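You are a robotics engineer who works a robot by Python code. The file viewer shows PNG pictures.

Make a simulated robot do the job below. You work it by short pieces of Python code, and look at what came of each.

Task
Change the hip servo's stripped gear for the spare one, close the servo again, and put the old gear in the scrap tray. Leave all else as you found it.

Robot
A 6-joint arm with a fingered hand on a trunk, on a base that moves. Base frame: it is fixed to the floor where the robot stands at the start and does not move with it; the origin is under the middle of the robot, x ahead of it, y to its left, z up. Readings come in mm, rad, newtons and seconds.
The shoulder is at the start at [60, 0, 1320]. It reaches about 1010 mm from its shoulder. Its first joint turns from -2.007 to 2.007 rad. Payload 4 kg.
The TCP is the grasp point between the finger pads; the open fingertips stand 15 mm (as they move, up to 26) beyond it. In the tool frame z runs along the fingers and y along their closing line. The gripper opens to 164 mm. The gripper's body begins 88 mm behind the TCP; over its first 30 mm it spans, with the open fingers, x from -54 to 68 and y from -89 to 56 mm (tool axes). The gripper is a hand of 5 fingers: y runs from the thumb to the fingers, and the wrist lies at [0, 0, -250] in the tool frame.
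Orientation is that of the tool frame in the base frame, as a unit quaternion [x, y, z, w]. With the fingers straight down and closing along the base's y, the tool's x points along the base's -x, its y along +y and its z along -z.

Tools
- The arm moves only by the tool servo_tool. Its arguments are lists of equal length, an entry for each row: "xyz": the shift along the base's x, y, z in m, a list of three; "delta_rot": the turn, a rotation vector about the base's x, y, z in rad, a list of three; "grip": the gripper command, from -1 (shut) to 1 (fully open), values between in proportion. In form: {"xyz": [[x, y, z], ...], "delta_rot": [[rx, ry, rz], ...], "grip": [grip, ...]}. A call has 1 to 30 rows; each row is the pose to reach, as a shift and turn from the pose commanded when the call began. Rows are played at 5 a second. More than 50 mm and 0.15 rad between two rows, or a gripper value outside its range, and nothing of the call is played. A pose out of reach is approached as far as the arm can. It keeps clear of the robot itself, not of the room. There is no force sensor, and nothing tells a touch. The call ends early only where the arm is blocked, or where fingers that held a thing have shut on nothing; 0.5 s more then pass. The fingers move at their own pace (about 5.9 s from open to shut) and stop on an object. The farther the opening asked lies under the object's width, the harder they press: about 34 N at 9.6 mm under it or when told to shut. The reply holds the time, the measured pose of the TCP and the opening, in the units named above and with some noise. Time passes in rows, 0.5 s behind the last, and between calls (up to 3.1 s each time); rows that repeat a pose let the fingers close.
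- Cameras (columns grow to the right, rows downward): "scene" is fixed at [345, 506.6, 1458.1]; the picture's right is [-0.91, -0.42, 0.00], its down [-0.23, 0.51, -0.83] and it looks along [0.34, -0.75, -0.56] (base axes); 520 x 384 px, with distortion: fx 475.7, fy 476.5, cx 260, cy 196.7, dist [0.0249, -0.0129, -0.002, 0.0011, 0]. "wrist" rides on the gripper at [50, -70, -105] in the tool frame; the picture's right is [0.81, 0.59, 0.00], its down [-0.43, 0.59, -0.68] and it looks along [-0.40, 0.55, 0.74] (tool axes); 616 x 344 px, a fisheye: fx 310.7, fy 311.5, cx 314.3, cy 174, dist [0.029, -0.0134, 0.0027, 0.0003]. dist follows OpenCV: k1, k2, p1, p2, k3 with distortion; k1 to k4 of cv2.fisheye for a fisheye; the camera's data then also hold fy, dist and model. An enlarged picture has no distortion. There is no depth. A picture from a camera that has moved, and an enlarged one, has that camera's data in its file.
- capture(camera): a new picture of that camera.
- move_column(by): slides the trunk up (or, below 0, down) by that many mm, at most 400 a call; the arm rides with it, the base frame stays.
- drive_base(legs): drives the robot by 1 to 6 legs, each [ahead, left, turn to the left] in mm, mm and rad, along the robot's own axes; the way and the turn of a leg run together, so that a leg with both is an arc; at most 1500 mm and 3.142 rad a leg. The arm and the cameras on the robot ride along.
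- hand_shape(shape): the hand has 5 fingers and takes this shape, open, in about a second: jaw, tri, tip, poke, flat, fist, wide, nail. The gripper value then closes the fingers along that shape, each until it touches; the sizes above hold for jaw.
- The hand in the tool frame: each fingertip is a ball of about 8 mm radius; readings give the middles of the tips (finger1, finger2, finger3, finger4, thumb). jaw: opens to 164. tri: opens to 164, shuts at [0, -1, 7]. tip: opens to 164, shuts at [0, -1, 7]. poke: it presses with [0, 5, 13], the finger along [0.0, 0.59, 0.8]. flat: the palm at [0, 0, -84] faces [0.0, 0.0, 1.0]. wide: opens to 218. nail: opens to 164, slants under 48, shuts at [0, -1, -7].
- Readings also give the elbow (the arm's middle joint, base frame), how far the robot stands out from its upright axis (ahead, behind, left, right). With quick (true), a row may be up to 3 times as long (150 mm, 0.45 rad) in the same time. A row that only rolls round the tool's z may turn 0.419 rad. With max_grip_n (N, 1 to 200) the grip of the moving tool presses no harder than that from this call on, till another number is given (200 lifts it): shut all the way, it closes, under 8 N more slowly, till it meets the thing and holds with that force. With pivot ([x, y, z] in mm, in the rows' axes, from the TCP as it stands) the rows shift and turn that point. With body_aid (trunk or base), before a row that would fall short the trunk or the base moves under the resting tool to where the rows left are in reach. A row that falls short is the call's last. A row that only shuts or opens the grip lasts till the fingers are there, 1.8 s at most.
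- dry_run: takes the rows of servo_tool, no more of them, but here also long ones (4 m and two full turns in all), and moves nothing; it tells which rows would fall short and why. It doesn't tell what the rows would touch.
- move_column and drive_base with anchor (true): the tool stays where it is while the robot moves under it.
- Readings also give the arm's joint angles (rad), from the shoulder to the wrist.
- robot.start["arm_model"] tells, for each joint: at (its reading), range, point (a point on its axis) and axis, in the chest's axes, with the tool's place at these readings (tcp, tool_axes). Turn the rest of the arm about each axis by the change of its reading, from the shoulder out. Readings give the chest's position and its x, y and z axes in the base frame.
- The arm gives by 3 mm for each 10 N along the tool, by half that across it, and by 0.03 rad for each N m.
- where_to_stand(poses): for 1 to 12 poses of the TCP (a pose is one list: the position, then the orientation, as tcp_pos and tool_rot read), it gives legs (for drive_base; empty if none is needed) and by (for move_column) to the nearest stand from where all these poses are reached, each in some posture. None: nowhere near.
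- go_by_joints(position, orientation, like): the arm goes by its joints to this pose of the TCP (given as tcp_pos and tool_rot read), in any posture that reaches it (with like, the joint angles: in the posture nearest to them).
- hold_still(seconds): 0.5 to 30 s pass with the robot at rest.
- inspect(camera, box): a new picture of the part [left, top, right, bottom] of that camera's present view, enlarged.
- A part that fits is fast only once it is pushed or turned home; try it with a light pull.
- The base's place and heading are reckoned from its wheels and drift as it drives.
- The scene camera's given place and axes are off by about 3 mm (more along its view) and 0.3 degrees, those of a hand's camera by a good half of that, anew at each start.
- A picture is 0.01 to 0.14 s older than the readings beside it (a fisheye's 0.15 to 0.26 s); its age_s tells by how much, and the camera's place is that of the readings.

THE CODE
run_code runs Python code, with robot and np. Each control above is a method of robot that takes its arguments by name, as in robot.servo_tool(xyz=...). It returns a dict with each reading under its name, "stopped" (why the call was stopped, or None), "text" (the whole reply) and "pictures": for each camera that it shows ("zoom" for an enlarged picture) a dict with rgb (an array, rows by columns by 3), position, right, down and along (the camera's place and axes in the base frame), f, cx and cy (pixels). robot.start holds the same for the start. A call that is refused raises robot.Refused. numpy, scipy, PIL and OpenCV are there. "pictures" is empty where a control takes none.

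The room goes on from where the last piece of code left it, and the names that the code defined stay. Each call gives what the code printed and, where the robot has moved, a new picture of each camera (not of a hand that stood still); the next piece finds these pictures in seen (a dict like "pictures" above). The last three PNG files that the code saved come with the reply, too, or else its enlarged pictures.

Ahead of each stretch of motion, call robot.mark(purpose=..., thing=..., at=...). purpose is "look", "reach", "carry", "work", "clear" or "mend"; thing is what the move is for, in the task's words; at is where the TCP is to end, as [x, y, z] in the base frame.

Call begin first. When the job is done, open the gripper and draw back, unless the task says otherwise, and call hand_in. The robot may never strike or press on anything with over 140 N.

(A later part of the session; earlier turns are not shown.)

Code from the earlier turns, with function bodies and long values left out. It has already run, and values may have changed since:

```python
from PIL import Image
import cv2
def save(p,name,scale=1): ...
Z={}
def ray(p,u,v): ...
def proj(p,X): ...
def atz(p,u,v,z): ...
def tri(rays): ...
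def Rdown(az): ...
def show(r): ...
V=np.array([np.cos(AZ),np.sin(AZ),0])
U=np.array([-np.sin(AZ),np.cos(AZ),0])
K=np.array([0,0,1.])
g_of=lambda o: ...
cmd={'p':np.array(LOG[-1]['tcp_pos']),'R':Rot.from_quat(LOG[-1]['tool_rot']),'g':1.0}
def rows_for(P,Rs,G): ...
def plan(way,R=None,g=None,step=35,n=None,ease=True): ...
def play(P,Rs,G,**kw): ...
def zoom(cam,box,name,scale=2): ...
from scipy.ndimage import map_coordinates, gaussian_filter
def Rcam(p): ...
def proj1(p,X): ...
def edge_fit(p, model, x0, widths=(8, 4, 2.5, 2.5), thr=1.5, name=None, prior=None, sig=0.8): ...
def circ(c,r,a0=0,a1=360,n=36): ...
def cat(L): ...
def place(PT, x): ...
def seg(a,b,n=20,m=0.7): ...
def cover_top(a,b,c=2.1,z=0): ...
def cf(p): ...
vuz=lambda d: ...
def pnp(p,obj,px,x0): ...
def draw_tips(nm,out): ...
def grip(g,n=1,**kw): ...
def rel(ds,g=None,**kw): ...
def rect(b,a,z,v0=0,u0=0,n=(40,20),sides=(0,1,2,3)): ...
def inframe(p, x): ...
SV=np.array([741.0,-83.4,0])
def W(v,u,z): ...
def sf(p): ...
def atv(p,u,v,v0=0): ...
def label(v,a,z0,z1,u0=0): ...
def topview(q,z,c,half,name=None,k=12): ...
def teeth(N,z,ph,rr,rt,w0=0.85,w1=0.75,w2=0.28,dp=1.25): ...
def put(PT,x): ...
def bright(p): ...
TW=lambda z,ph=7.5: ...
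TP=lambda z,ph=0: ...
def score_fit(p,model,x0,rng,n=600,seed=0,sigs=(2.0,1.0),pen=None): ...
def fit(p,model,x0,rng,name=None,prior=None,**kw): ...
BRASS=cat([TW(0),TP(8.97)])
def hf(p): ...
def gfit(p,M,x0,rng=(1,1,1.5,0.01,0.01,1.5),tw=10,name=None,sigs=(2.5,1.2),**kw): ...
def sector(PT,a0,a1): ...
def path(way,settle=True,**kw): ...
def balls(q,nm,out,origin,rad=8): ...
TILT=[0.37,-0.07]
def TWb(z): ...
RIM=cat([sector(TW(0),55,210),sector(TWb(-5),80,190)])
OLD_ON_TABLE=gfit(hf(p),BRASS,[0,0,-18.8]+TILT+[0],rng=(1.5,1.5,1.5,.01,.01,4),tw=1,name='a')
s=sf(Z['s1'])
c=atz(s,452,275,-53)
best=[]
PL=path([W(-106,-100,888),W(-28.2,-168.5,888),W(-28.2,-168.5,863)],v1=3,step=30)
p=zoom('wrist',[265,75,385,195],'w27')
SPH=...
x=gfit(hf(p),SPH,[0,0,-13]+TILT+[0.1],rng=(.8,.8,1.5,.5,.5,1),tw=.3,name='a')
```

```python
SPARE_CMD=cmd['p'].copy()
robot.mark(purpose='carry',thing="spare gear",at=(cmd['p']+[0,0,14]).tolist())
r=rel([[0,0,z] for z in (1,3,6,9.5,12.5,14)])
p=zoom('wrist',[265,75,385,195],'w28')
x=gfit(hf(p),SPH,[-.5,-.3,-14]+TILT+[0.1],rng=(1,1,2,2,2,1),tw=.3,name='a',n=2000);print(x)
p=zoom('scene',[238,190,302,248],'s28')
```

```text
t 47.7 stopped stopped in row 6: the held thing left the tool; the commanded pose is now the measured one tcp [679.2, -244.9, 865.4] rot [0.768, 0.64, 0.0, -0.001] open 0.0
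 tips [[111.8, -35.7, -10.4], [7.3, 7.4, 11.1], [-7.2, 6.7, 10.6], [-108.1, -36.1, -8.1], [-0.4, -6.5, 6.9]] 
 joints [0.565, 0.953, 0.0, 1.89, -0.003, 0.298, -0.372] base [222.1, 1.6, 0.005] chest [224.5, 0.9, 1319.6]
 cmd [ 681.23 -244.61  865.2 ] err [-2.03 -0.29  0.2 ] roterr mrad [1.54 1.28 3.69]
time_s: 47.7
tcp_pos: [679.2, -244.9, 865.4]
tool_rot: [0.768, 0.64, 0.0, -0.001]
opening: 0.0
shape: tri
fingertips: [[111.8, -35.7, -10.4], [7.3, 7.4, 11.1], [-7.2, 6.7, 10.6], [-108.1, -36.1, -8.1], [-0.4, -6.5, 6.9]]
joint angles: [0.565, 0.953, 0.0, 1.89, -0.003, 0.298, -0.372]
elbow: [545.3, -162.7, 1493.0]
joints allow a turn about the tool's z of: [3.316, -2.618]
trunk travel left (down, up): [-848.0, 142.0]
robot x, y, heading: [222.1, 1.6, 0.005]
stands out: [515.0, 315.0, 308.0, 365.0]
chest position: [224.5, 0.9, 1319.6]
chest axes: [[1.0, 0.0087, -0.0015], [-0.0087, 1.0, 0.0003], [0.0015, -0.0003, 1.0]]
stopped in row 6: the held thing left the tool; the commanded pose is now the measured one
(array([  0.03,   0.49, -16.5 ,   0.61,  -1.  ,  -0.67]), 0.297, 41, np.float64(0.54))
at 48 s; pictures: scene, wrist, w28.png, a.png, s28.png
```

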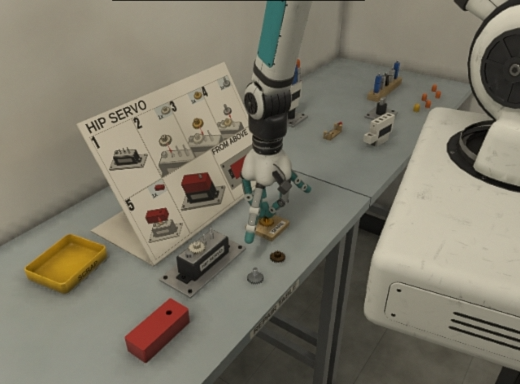

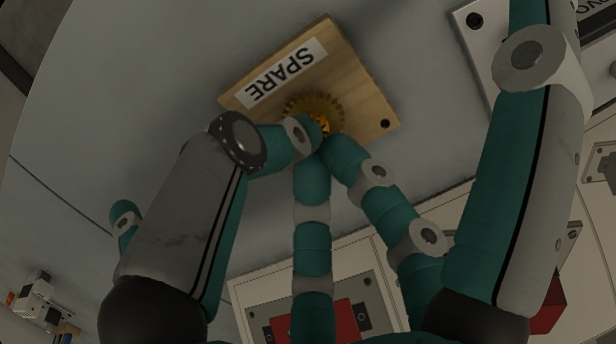

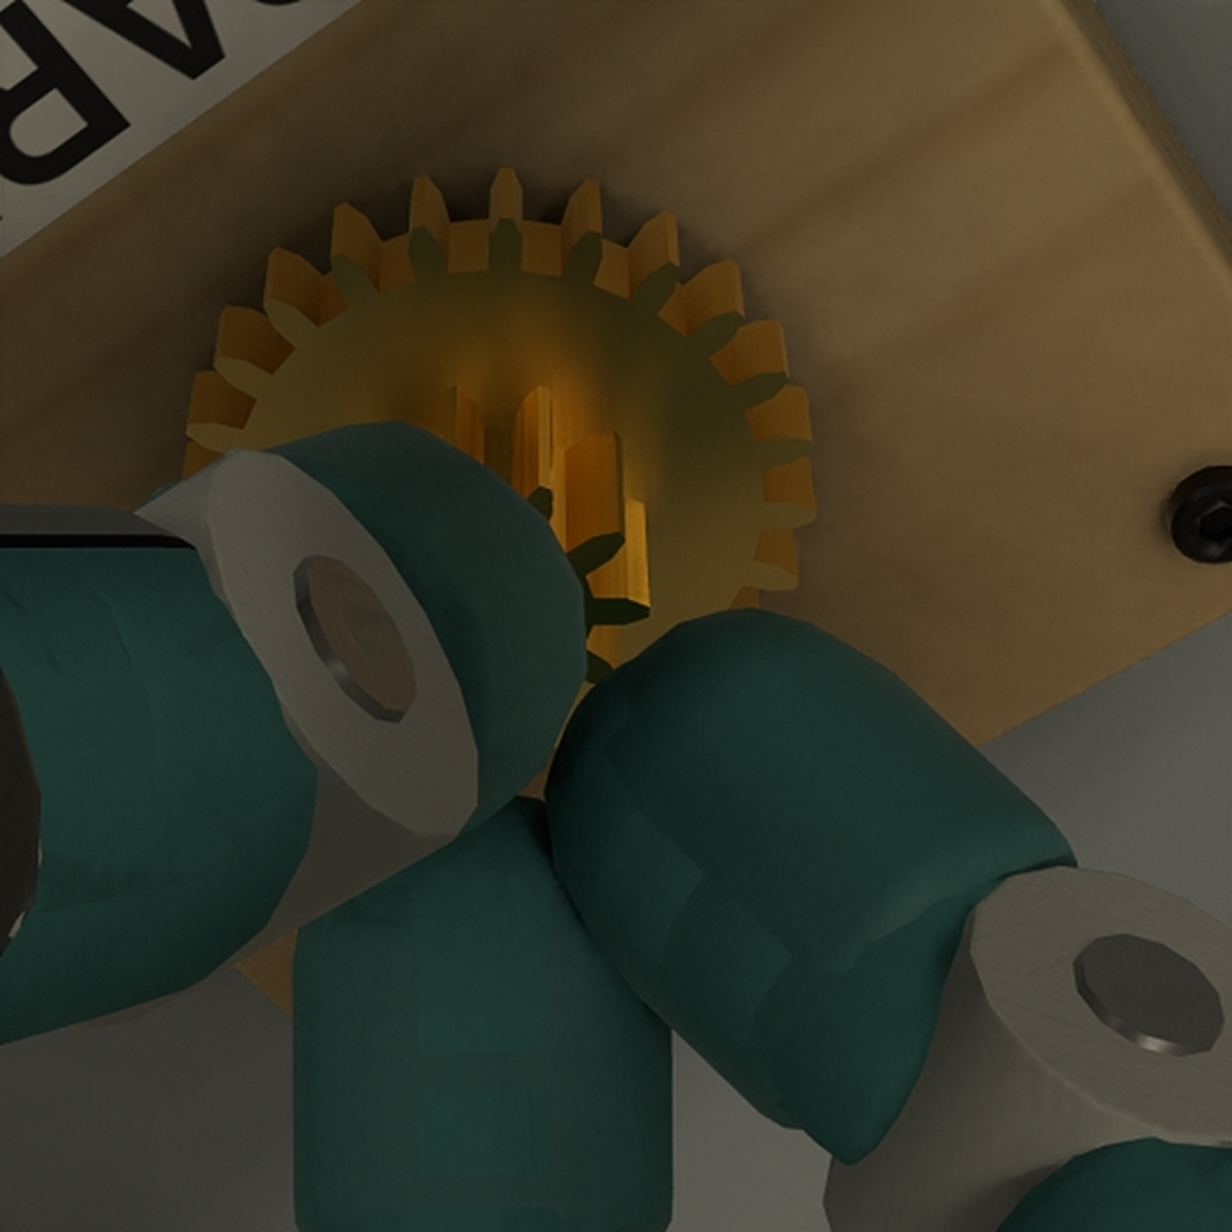

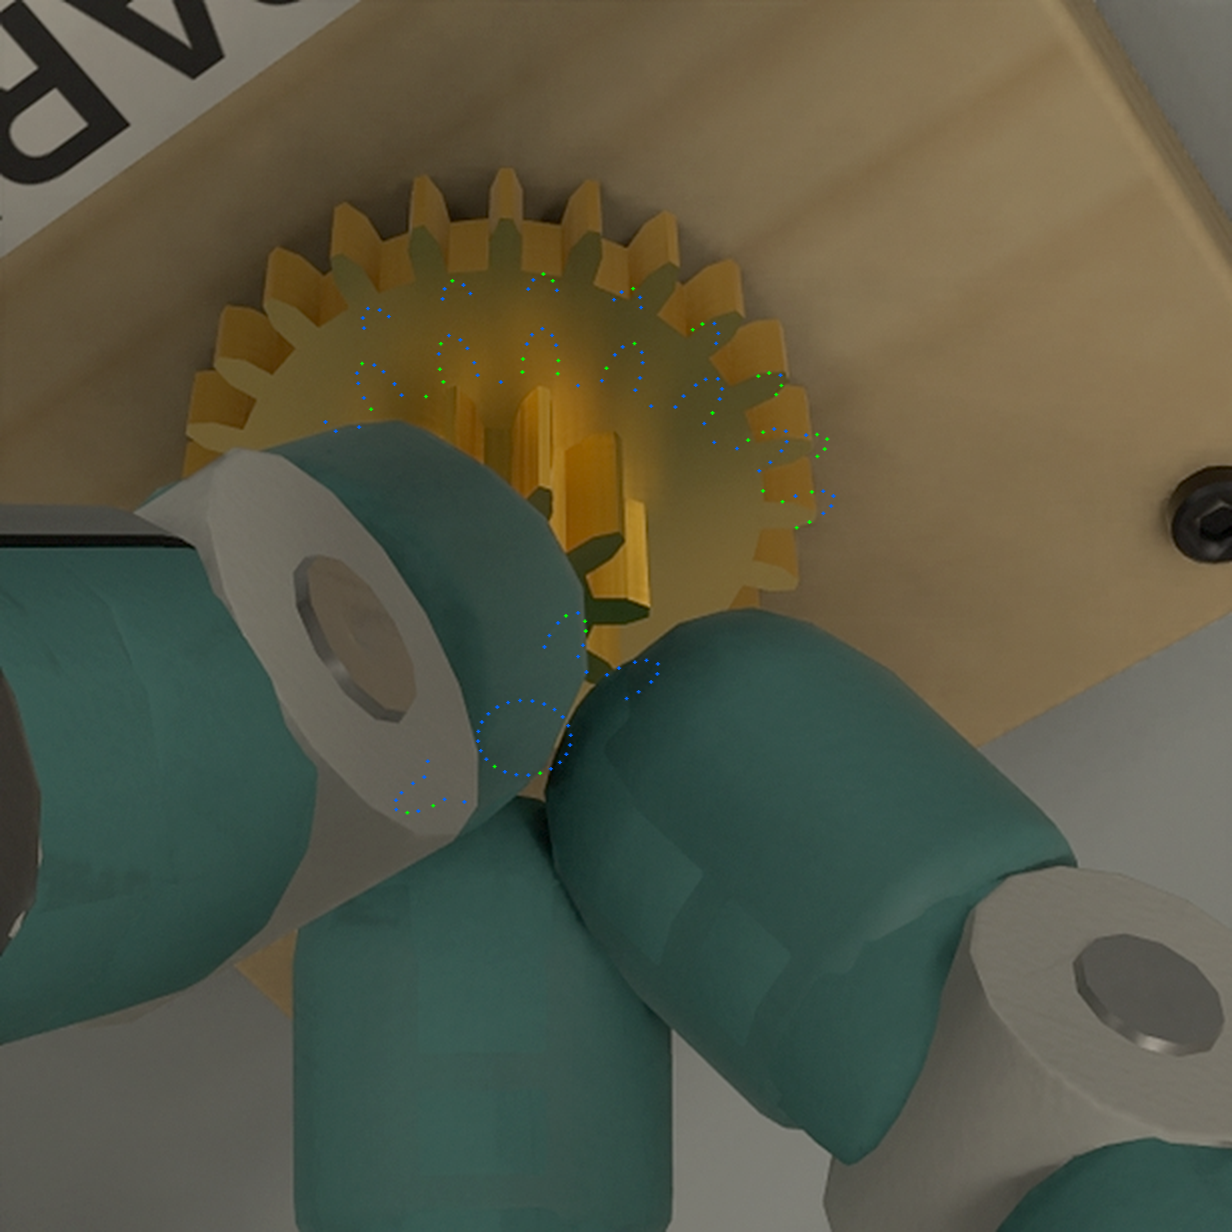

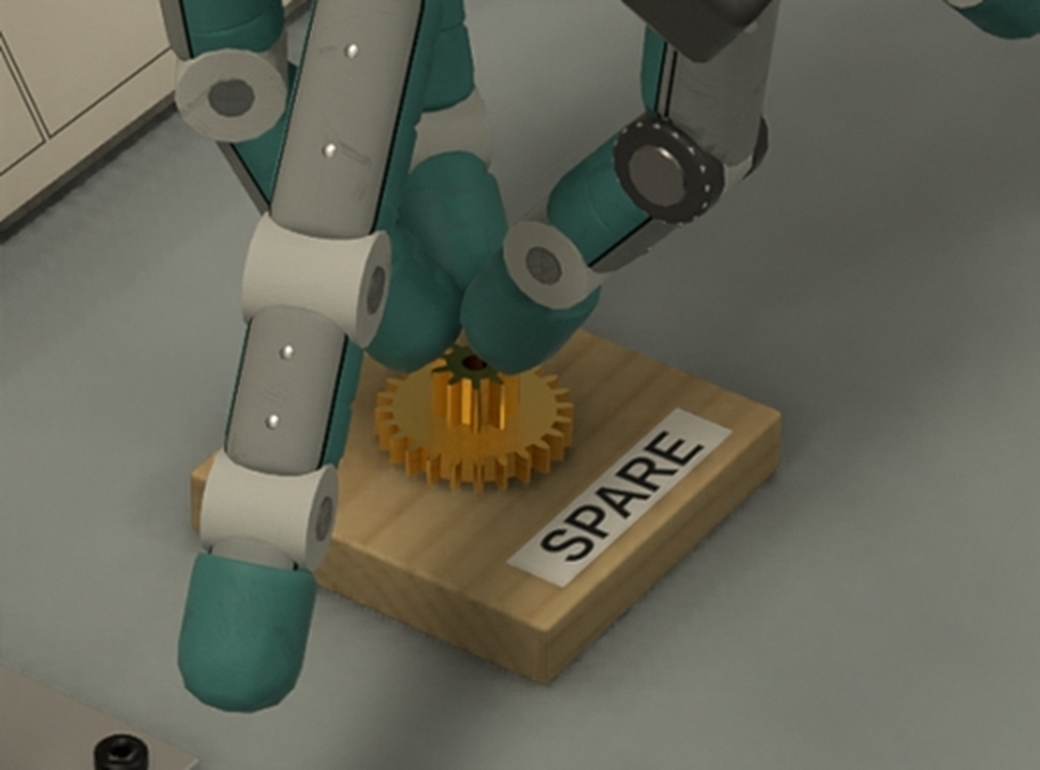

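```python
for nm in ('s1','s28'):
    print(nm,fit(sf(Z[nm]),lambda x:put(cat([sector(TW(0),30,240),sector(TWb(-5),70,200)]),[x[0],x[1],-61,0,0,x[2]]),[-29.5,-168.5,0.2],[.5,.5,1],sigs=(1.5,1)))
x=gfit(hf(Z['w28']),RIM,[-.5,-.3,-26]+TILT+[0.1],rng=(1.5,1.5,2,.01,.01,1),tw=1,n=2000);print(x);SP_NOW=x[0]
# was the output gear raised by the closing fingers?
h=hf(Z['w13'])
print(fit(h,lambda x:put(circ([0,0,20.9],3.72,n=60),[x[0],x[1],-18.15,0,0,0]),[0.4,-.2],[.8,.8]))
print(fit(h,lambda x:put(sector(TW(0),65,190),[x[0],x[1],-18.15,.37,-.07,x[2]]),[0.4,-.1,-1],[.8,.8,1]))
for nm,a in (('w26',(1087,638)),): print(atz(hf(Z[nm]),*a,-24.84-2))
print(atz(hf(Z['w26']),35,903,-24.84-5)-[-.88,-1.01,0],atz(hf(Z['w27']),27,967,-13.31-5)-[-.81,-.42,0])
p=zoom('scene',[252,210,282,232],'s29')
Image.fromarray(np.asarray(bright(Z['w2'])['rgb']).astype('uint8')[240:460,180:400]).resize((1100,1100),Image.LANCZOS).save('a.png')
```

```text
s1 (array([ -29.57, -168.57,    0.07]), 0.177, 166, np.float64(1.79))
s28 (array([ -31.19, -169.32,   -0.07]), 0.153, 165, np.float64(1.92))
(array([ -0.91,  -0.6 , -26.6 ,   0.31,  -0.01,  -0.05]), 0.124, 134, np.float64(2.22))
(array([ 1.05, -0.38]), 0.302, 40, np.float64(2.43))
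(array([ 0.85, -0.3 , -0.73]), 0.181, 80, np.float64(3.54))
[ 20.96  27.23 -26.84]
[  2.97 -34.25 -29.84] [  4.18 -34.68 -18.31]
at 48 s; pictures: s29.png, a.png
```

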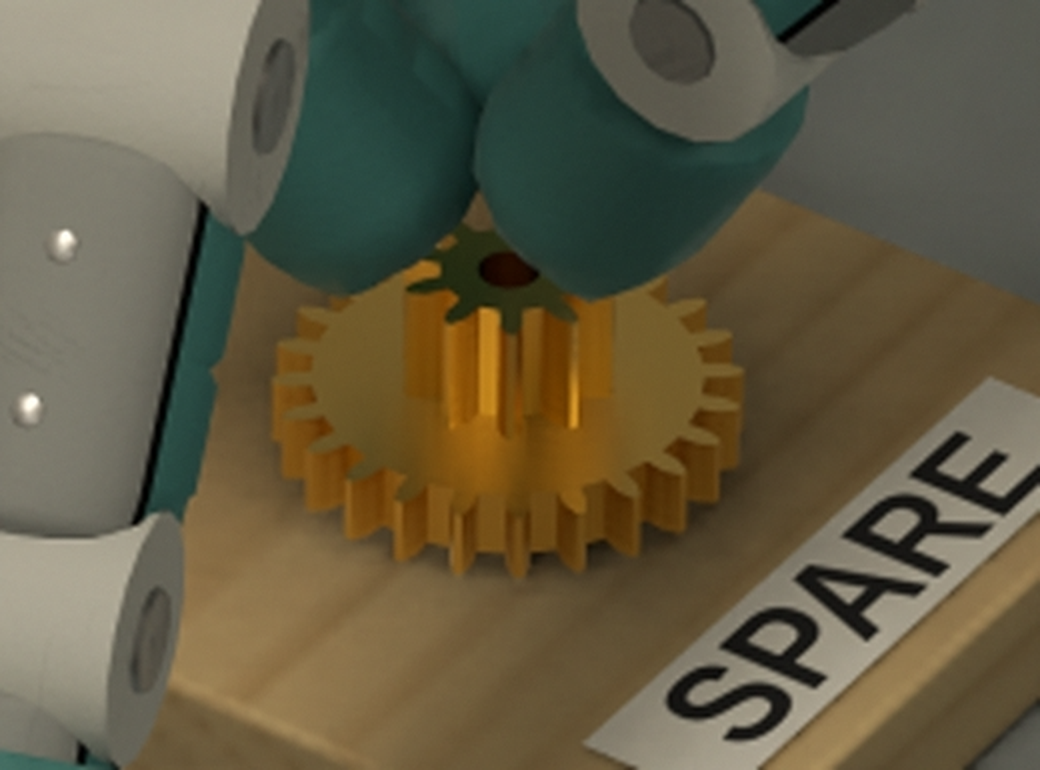

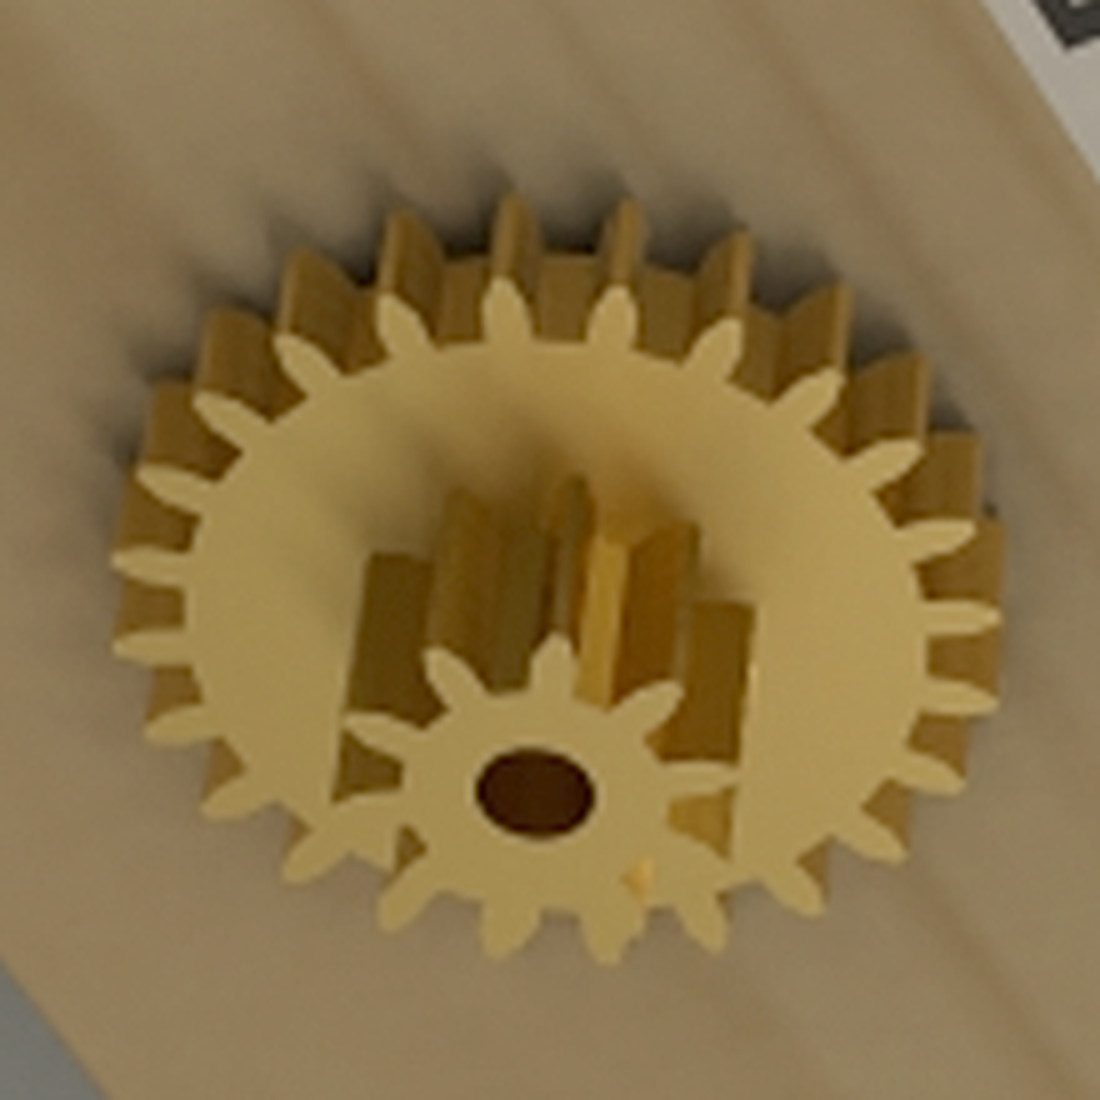

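```python
cmd['p']=W(-29.8,-169.66,864.8)
robot.mark(purpose='mend',thing="spare gear",at=W(-30.5,-170,880).tolist())
r=play(*path([W(-30.5,-170,880)],settle=False,v1=5))
r=robot.hand_shape(shape='nail');show(r);cmd['g']=1.0
print(r['text'])
```

```text
t 48.6 stopped None tcp [676.9, -244.9, 879.8] rot [0.768, 0.64, 0.0, -0.001] open 0.0
 tips [[105.7, -34.0, -4.4], [5.7, 4.8, 11.1], [-6.7, 5.9, 7.3], [-100.5, -32.7, -1.1], [0.8, -4.6, 7.3]] 
 joints [0.567, 0.915, 0.0, 1.911, -0.003, 0.314, -0.374] base [222.1, 1.6, 0.005] chest [224.5, 0.9, 1319.5]
 cmd [ 679.75 -244.89  880.  ] err [-2.85 -0.01 -0.2 ] roterr mrad [1.54 1.28 3.69]
t 49.5 stopped None tcp [676.9, -244.8, 879.8] rot [0.768, 0.64, 0.0, -0.001] open 156.4
 tips [[113.1, -37.0, -9.6], [50.6, 67.9, 10.8], [-49.6, 68.8, 8.5], [-109.3, -35.0, -6.8], [0.4, -85.5, 8.2]] 
 joints [0.567, 0.915, 0.0, 1.911, -0.003, 0.314, -0.374] base [222.1, 1.6, 0.005] chest [224.5, 0.9, 1319.6]
time_s: 49.5
tcp_pos: [676.9, -244.8, 879.8]
tool_rot: [0.768, 0.64, 0.0, -0.001]
opening: 156.4
shape: nail
fingertips: [[113.1, -37.0, -9.6], [50.6, 67.9, 10.8], [-49.6, 68.8, 8.5], [-109.3, -35.0, -6.8], [0.4, -85.5, 8.2]]
joint angles: [0.567, 0.915, 0.0, 1.911, -0.003, 0.314, -0.374]
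elbow: [539.6, -157.1, 1504.7]
trunk travel left (down, up): [-848.0, 142.0]
robot x, y, heading: [222.1, 1.6, 0.005]
stands out: [543.0, 315.0, 308.0, 365.0]
chest position: [224.5, 0.9, 1319.6]
chest axes: [[1.0, 0.0087, -0.0015], [-0.0087, 1.0, 0.0003], [0.0015, -0.0003, 1.0]]
at 50 s; pictures: scene, wrist
```

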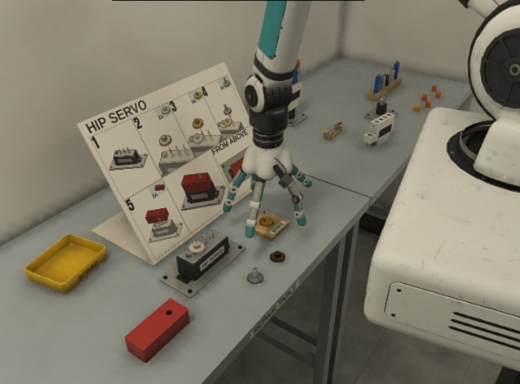

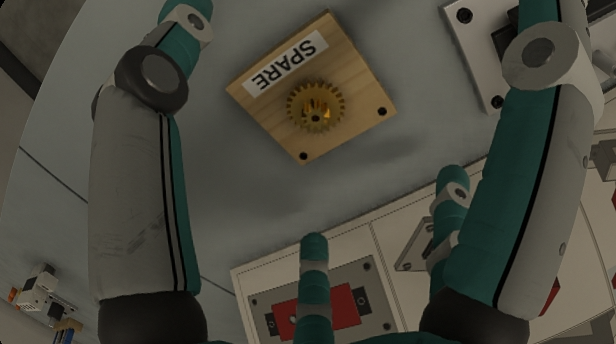

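```python
robot.mark(purpose='reach',thing="spare gear",at=W(-30.5,-170,866).tolist())
r=rel([[0,0,-14*(1-(1-t)**1.5)] for t in np.arange(1,23)/22],g=g_of(42),max_grip_n=20)
p=zoom('wrist',[205,30,425,250],'w30')
x=gfit(hf(p),BRASS,[0,0,-27]+TILT+[0.1],rng=(2.5,2.5,3,.01,.01,1),tw=1,n=2000,sigs=(2,1));print(x)
p=zoom('scene',[225,175,310,250],'s30')
balls(hf(Z['w30']),'w30','a.png',[0,0,0])
```

```text
t 56.7 stopped None tcp [678.4, -245.8, 868.1] rot [0.768, 0.64, 0.0, -0.001] open 41.0
 tips [[114.0, -37.3, -11.8], [17.3, 23.2, -7.2], [-17.4, 23.5, -6.6], [-112.6, -36.4, -11.2], [-0.2, -29.5, -7.1]] 
 joints [0.567, 0.948, 0.0, 1.894, -0.003, 0.3, -0.374] base [222.1, 1.6, 0.005] chest [224.5, 0.9, 1319.6]
 cmd [ 679.75 -244.89  866.  ] err [-1.35 -0.91  2.1 ] roterr mrad [1.54 1.28 3.69]
(array([ -0.11,   0.21, -27.71,   0.34,  -0.12,   0.02]), 0.101, 294, np.float64(1.74))
at 57 s; pictures: scene, wrist, w30.png, s30.png, a.png
```

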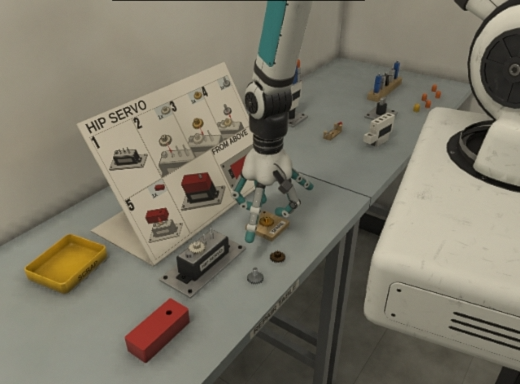

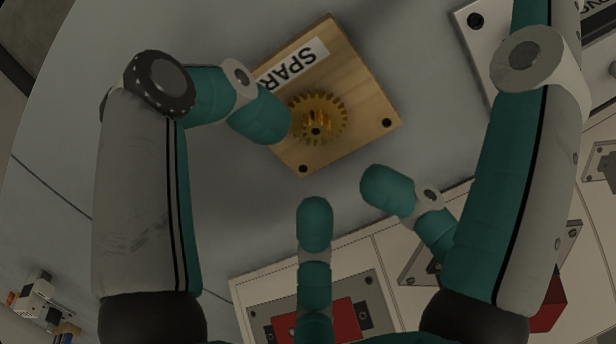

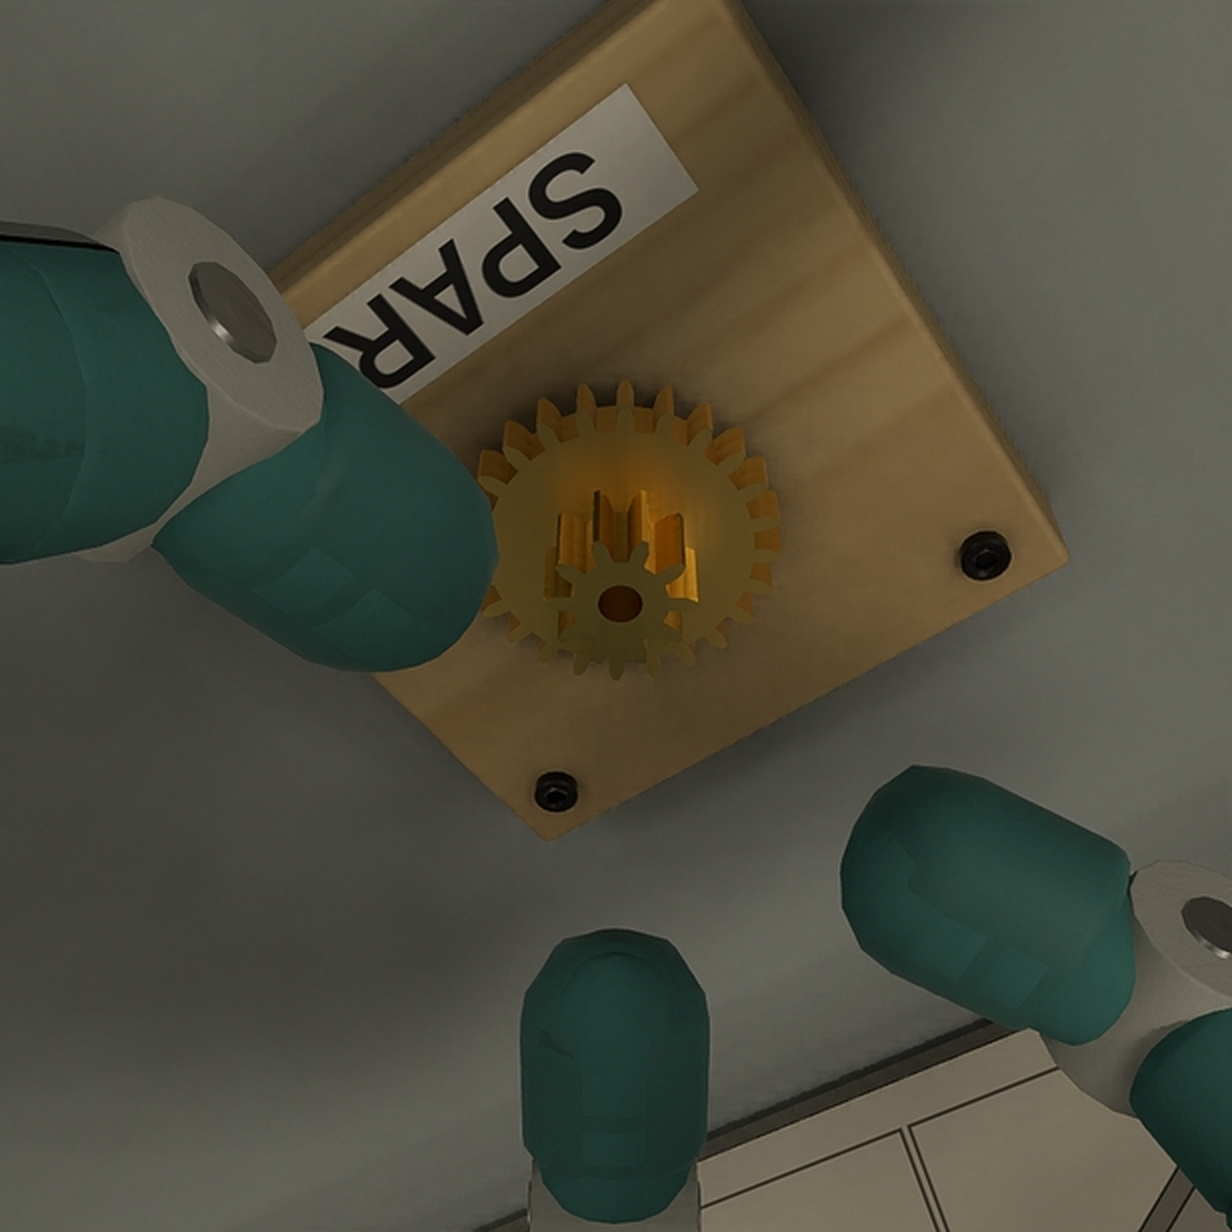

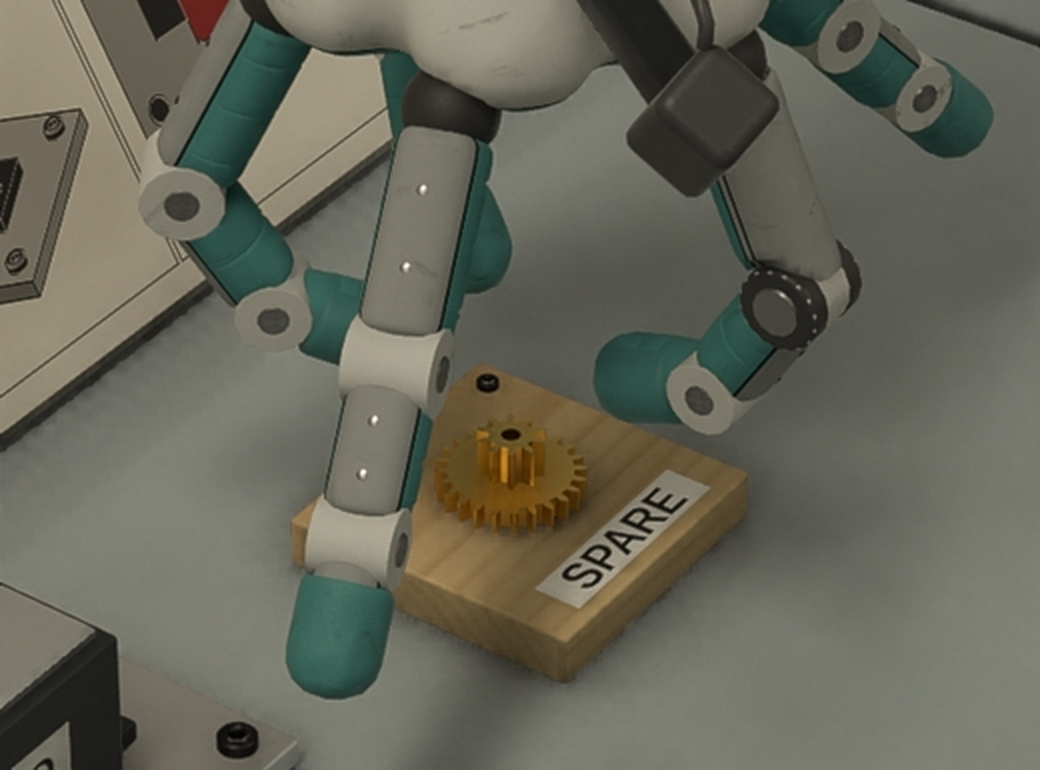

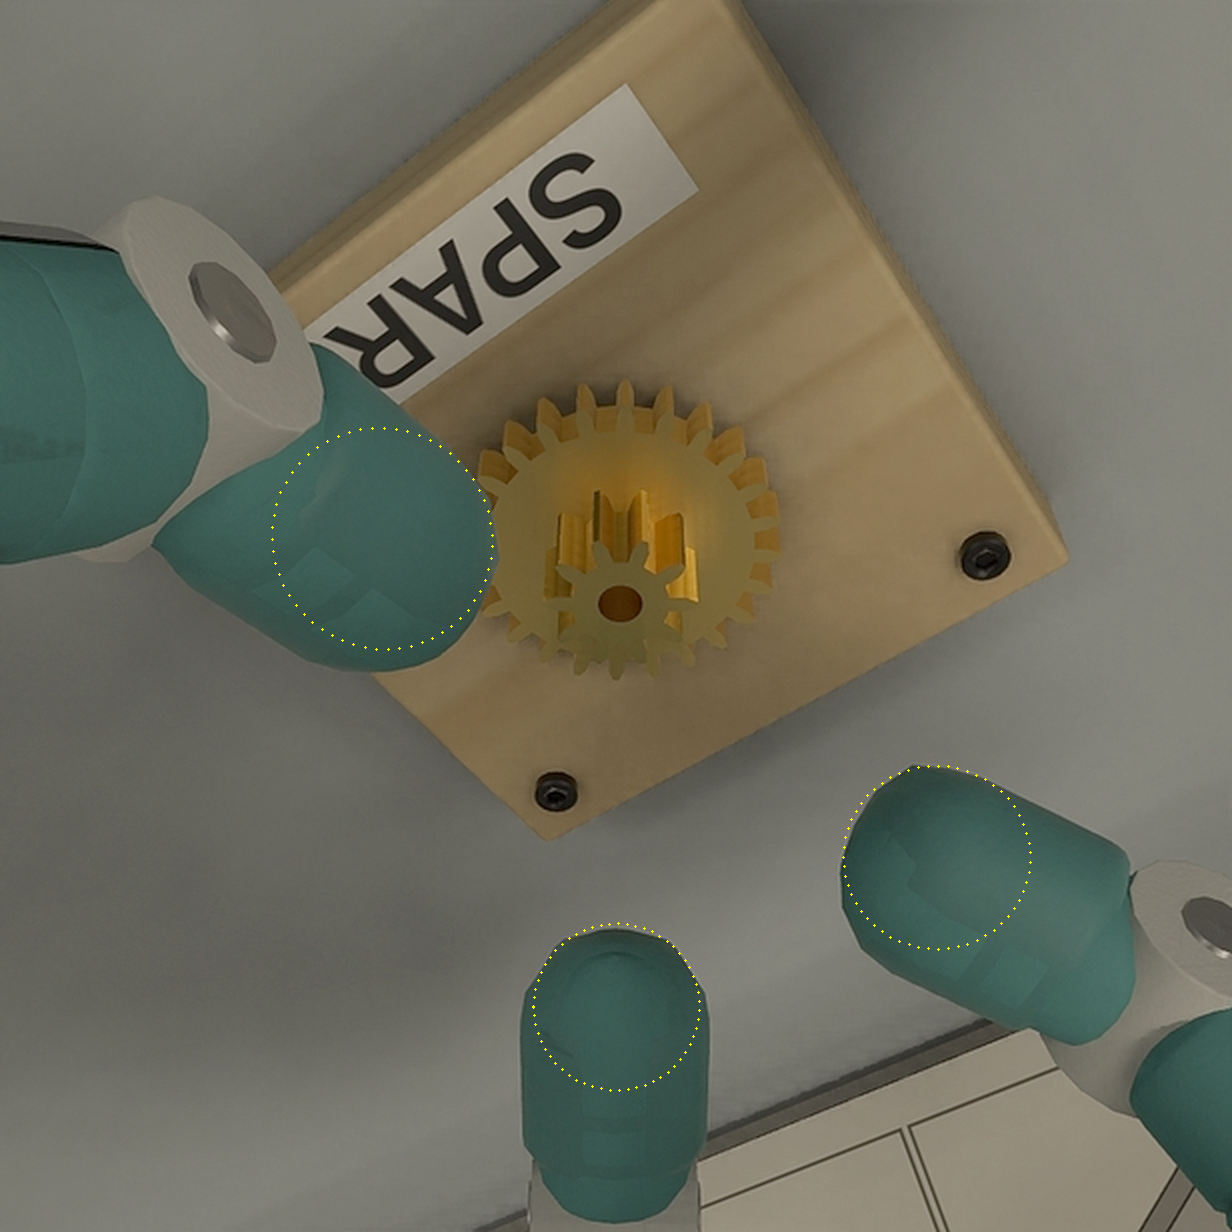

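```python
r=play(*path([cmd['p']+0.2*U-31.5*K],v0=8,v1=2))
p=zoom('wrist',[205,30,425,250],'w31')
x=gfit(hf(p),BRASS,[0,0,3.8]+TILT+[0.1],rng=(1.5,1.5,3,.01,.01,1),tw=1,n=2000,sigs=(2,1));print(x)
p=zoom('scene',[225,185,310,260],'s31')
def tealmask(p):
    a=gaussian_filter(np.asarray(p['rgb'],float),(1,1,0));return a[...,1]>1.3*a[...,0]+2
def cmp(a,b,out):
    o=np.asarray(bright(Z[b])['rgb']).astype('uint8');o=cv2.resize(o,None,fx=2,fy=2,interpolation=cv2.INTER_CUBIC)
    for nm,col in ((a,(255,255,0)),(b,(255,0,255))):
        m=cv2.resize(tealmask(Z[nm]).astype('uint8'),None,fx=2,fy=2);cs,_=cv2.findContours(m,cv2.RETR_LIST,cv2.CHAIN_APPROX_NONE);cv2.drawContours(o,cs,-1,col,1)
    Image.fromarray(o).save(out)
cmp('w30','w31','a.png')
```

```text
t 58.1 stopped None tcp [678.6, -246.4, 835.4] rot [0.768, 0.64, 0.0, -0.001] open 41.0
 tips [[114.0, -37.3, -11.8], [17.3, 23.2, -7.2], [-17.4, 23.5, -6.6], [-112.6, -36.4, -11.2], [-0.2, -29.5, -7.1]] 
 joints [0.567, 1.033, 0.0, 1.845, -0.003, 0.265, -0.374] base [222.1, 1.6, 0.005] chest [224.6, 0.9, 1319.6]
 cmd [ 679.79 -244.69  834.5 ] err [-1.19 -1.71  0.9 ] roterr mrad [1.54 1.28 3.69]
(array([-0.3 , -0.49,  3.73,  0.32, -0.14,  0.02]), 0.083, 324, np.float64(2.37))
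at 58 s; pictures: scene, wrist, w31.png, s31.png, a.png
```

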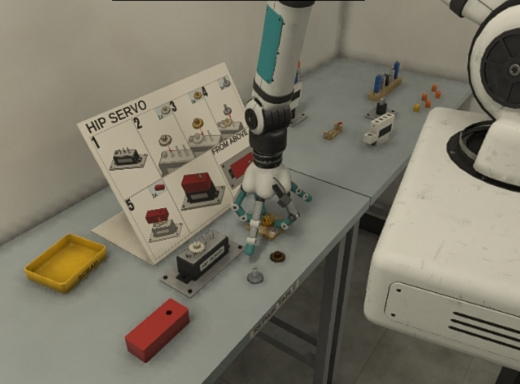

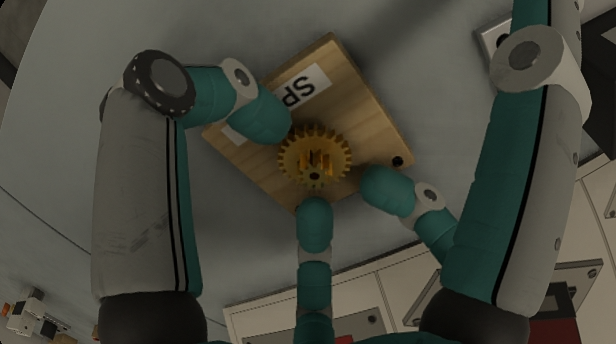

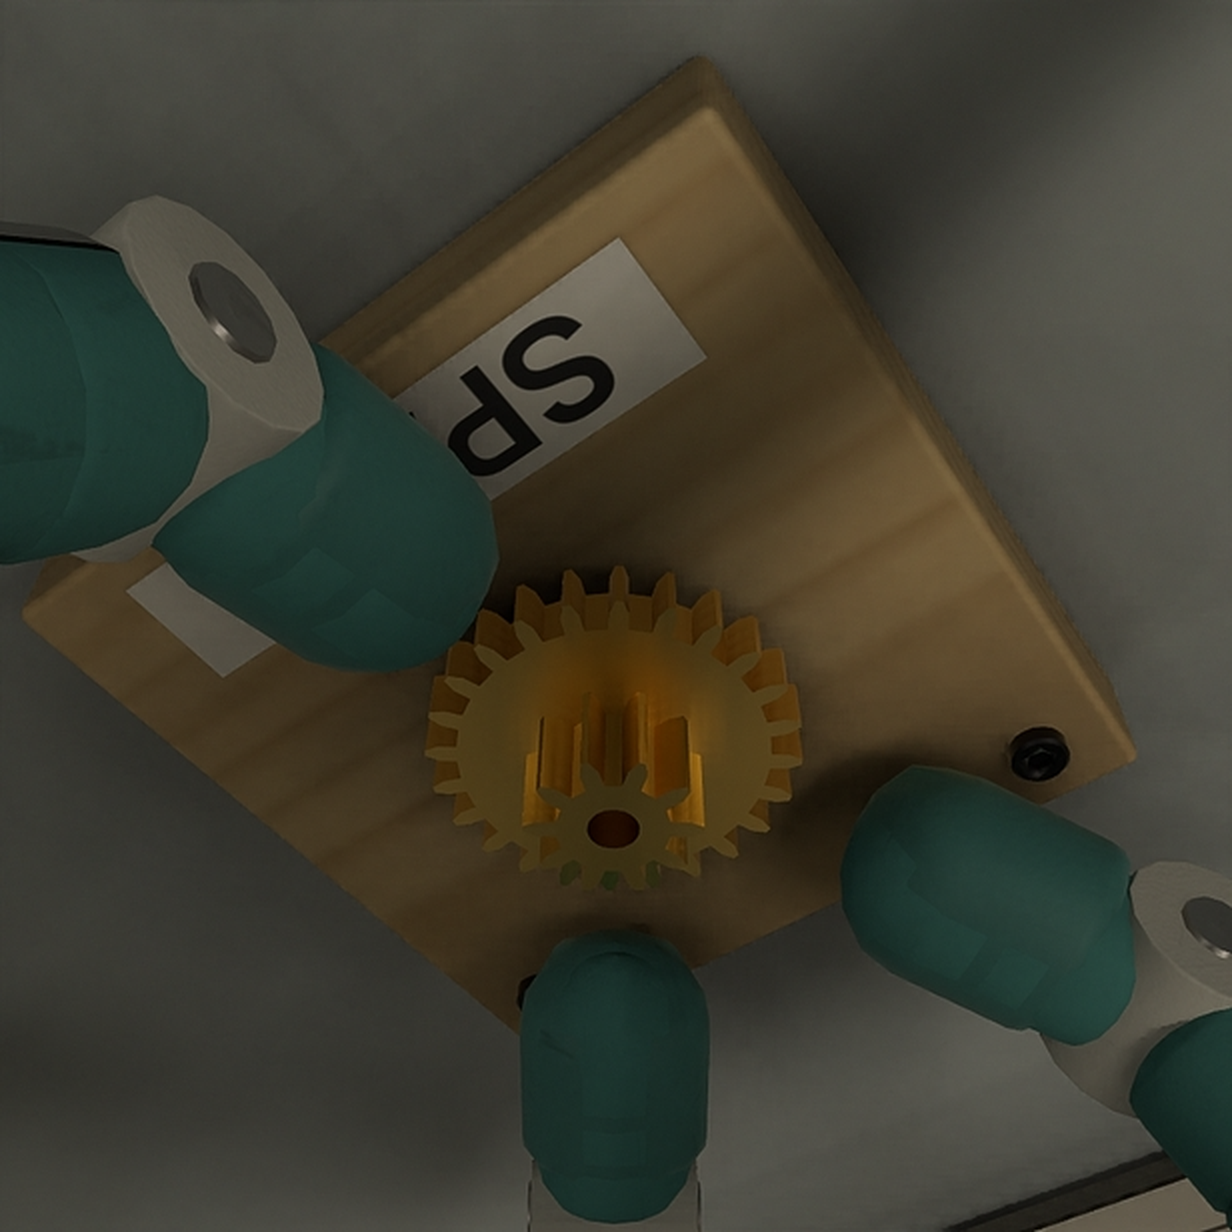

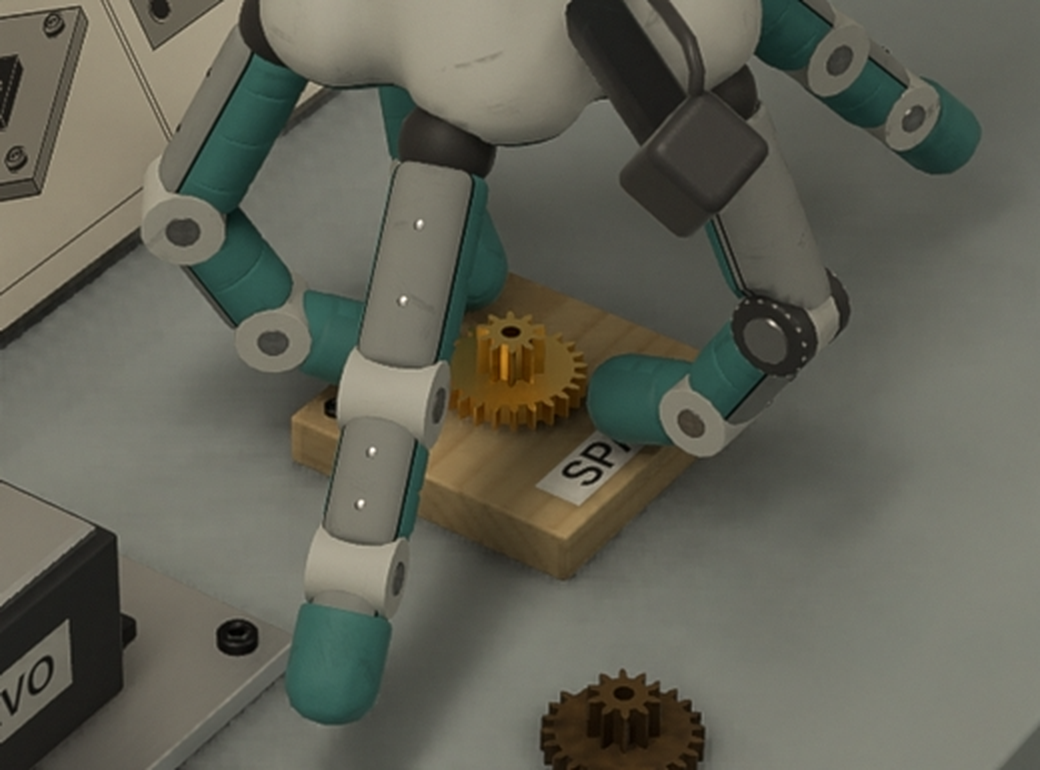

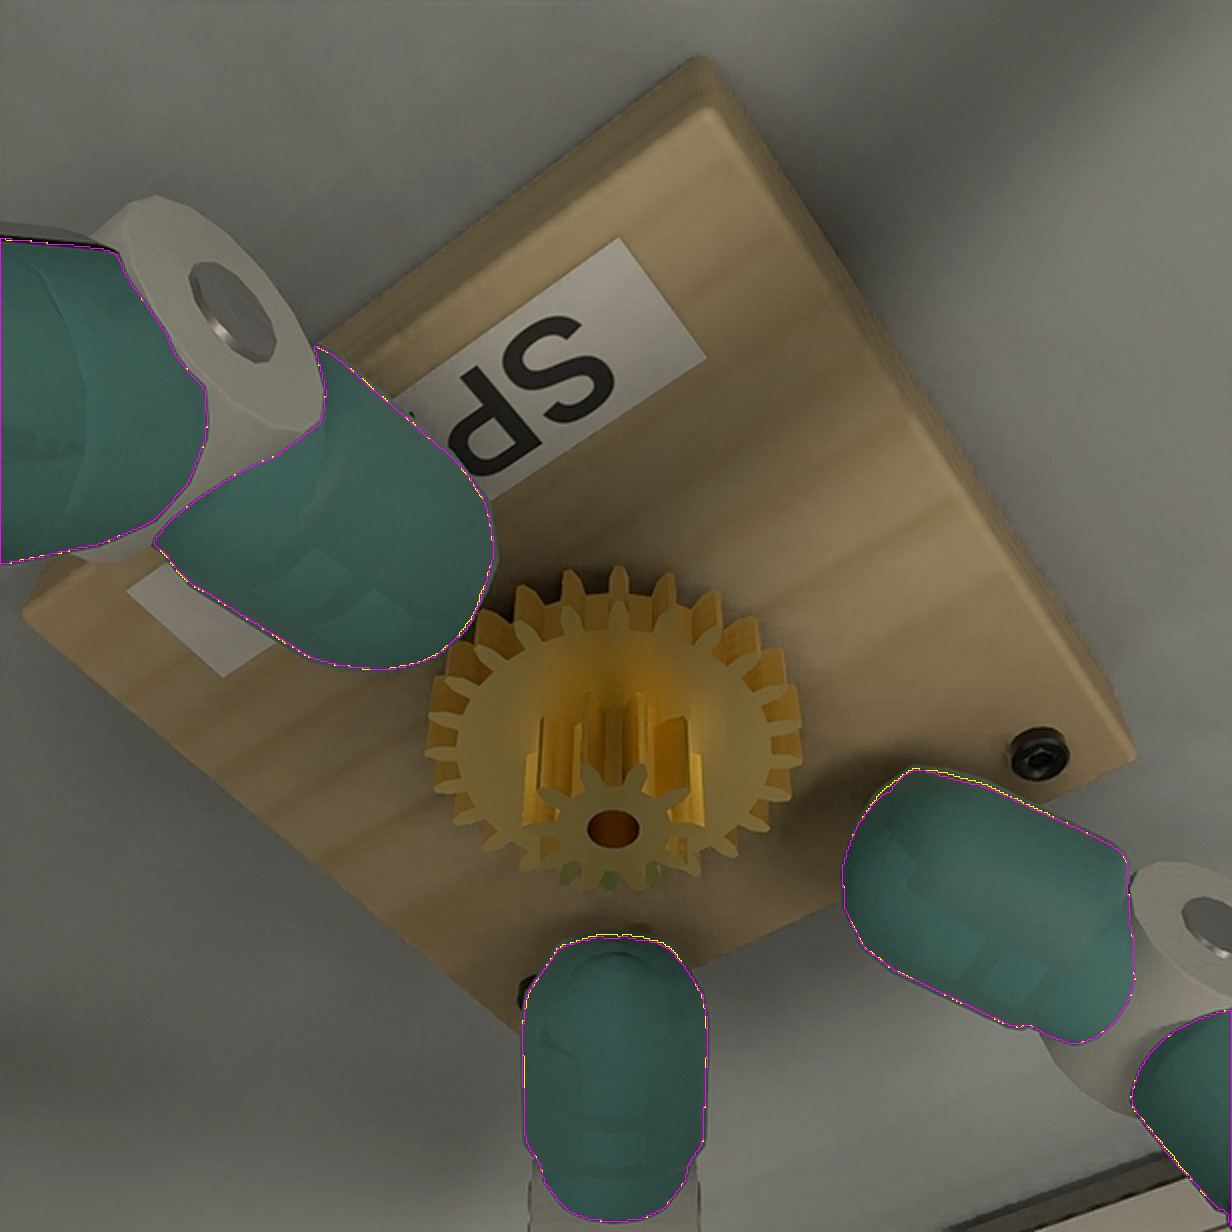

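```python
d=-0.2*V-0.3*U-1.6*K
r=rel([0.8*d,0.97*d,d])
p=zoom('wrist',[205,30,425,250],'w32')
x=gfit(hf(p),BRASS,[0,0,5]+TILT+[0.1],rng=(1,1,1,.01,.01,1),tw=1,sigs=(2,1));print(x)
def shift(a,b,box):
    A,B=[np.asarray(Z[n]['rgb'],'float32').mean(2)[box[1]//2:box[3]//2,box[0]//2:box[2]//2] for n in (a,b)]
    return cv2.findTransformECC(A,B,np.eye(2,3,dtype='float32'),cv2.MOTION_TRANSLATION)[1][:,2]
for b in ([170,240,300,380],[1130,870,1232,990],[540,1130,690,1232]): print(shift('w30','w31',b),shift('w31','w32',b))
```

```text
t 59.0 stopped None tcp [678.3, -245.9, 834.7] rot [0.768, 0.64, 0.0, -0.001] open 41.0
 tips [[114.0, -37.3, -11.8], [17.3, 23.2, -7.2], [-17.4, 23.5, -6.6], [-112.6, -36.4, -11.2], [-0.2, -29.5, -7.1]] 
 joints [0.567, 1.038, 0.0, 1.84, -0.003, 0.264, -0.372] base [222.1, 1.6, 0.005] chest [224.6, 0.9, 1319.5]
 cmd [ 679.53 -244.95  832.9 ] err [-1.23 -0.95  1.8 ] roterr mrad [1.54 1.28 3.69]
(array([-0.24,  0.39,  5.3 ,  0.34, -0.11,  0.01]), 0.08, 317, np.float64(2.35))
[0.02 0.1 ] [-0.01  0.  ]
[0.12 0.06] [0.01 0.02]
[-0.05  0.02] [-0.03 -0.01]
at 59 s; pictures: scene, wrist, w32.png
```

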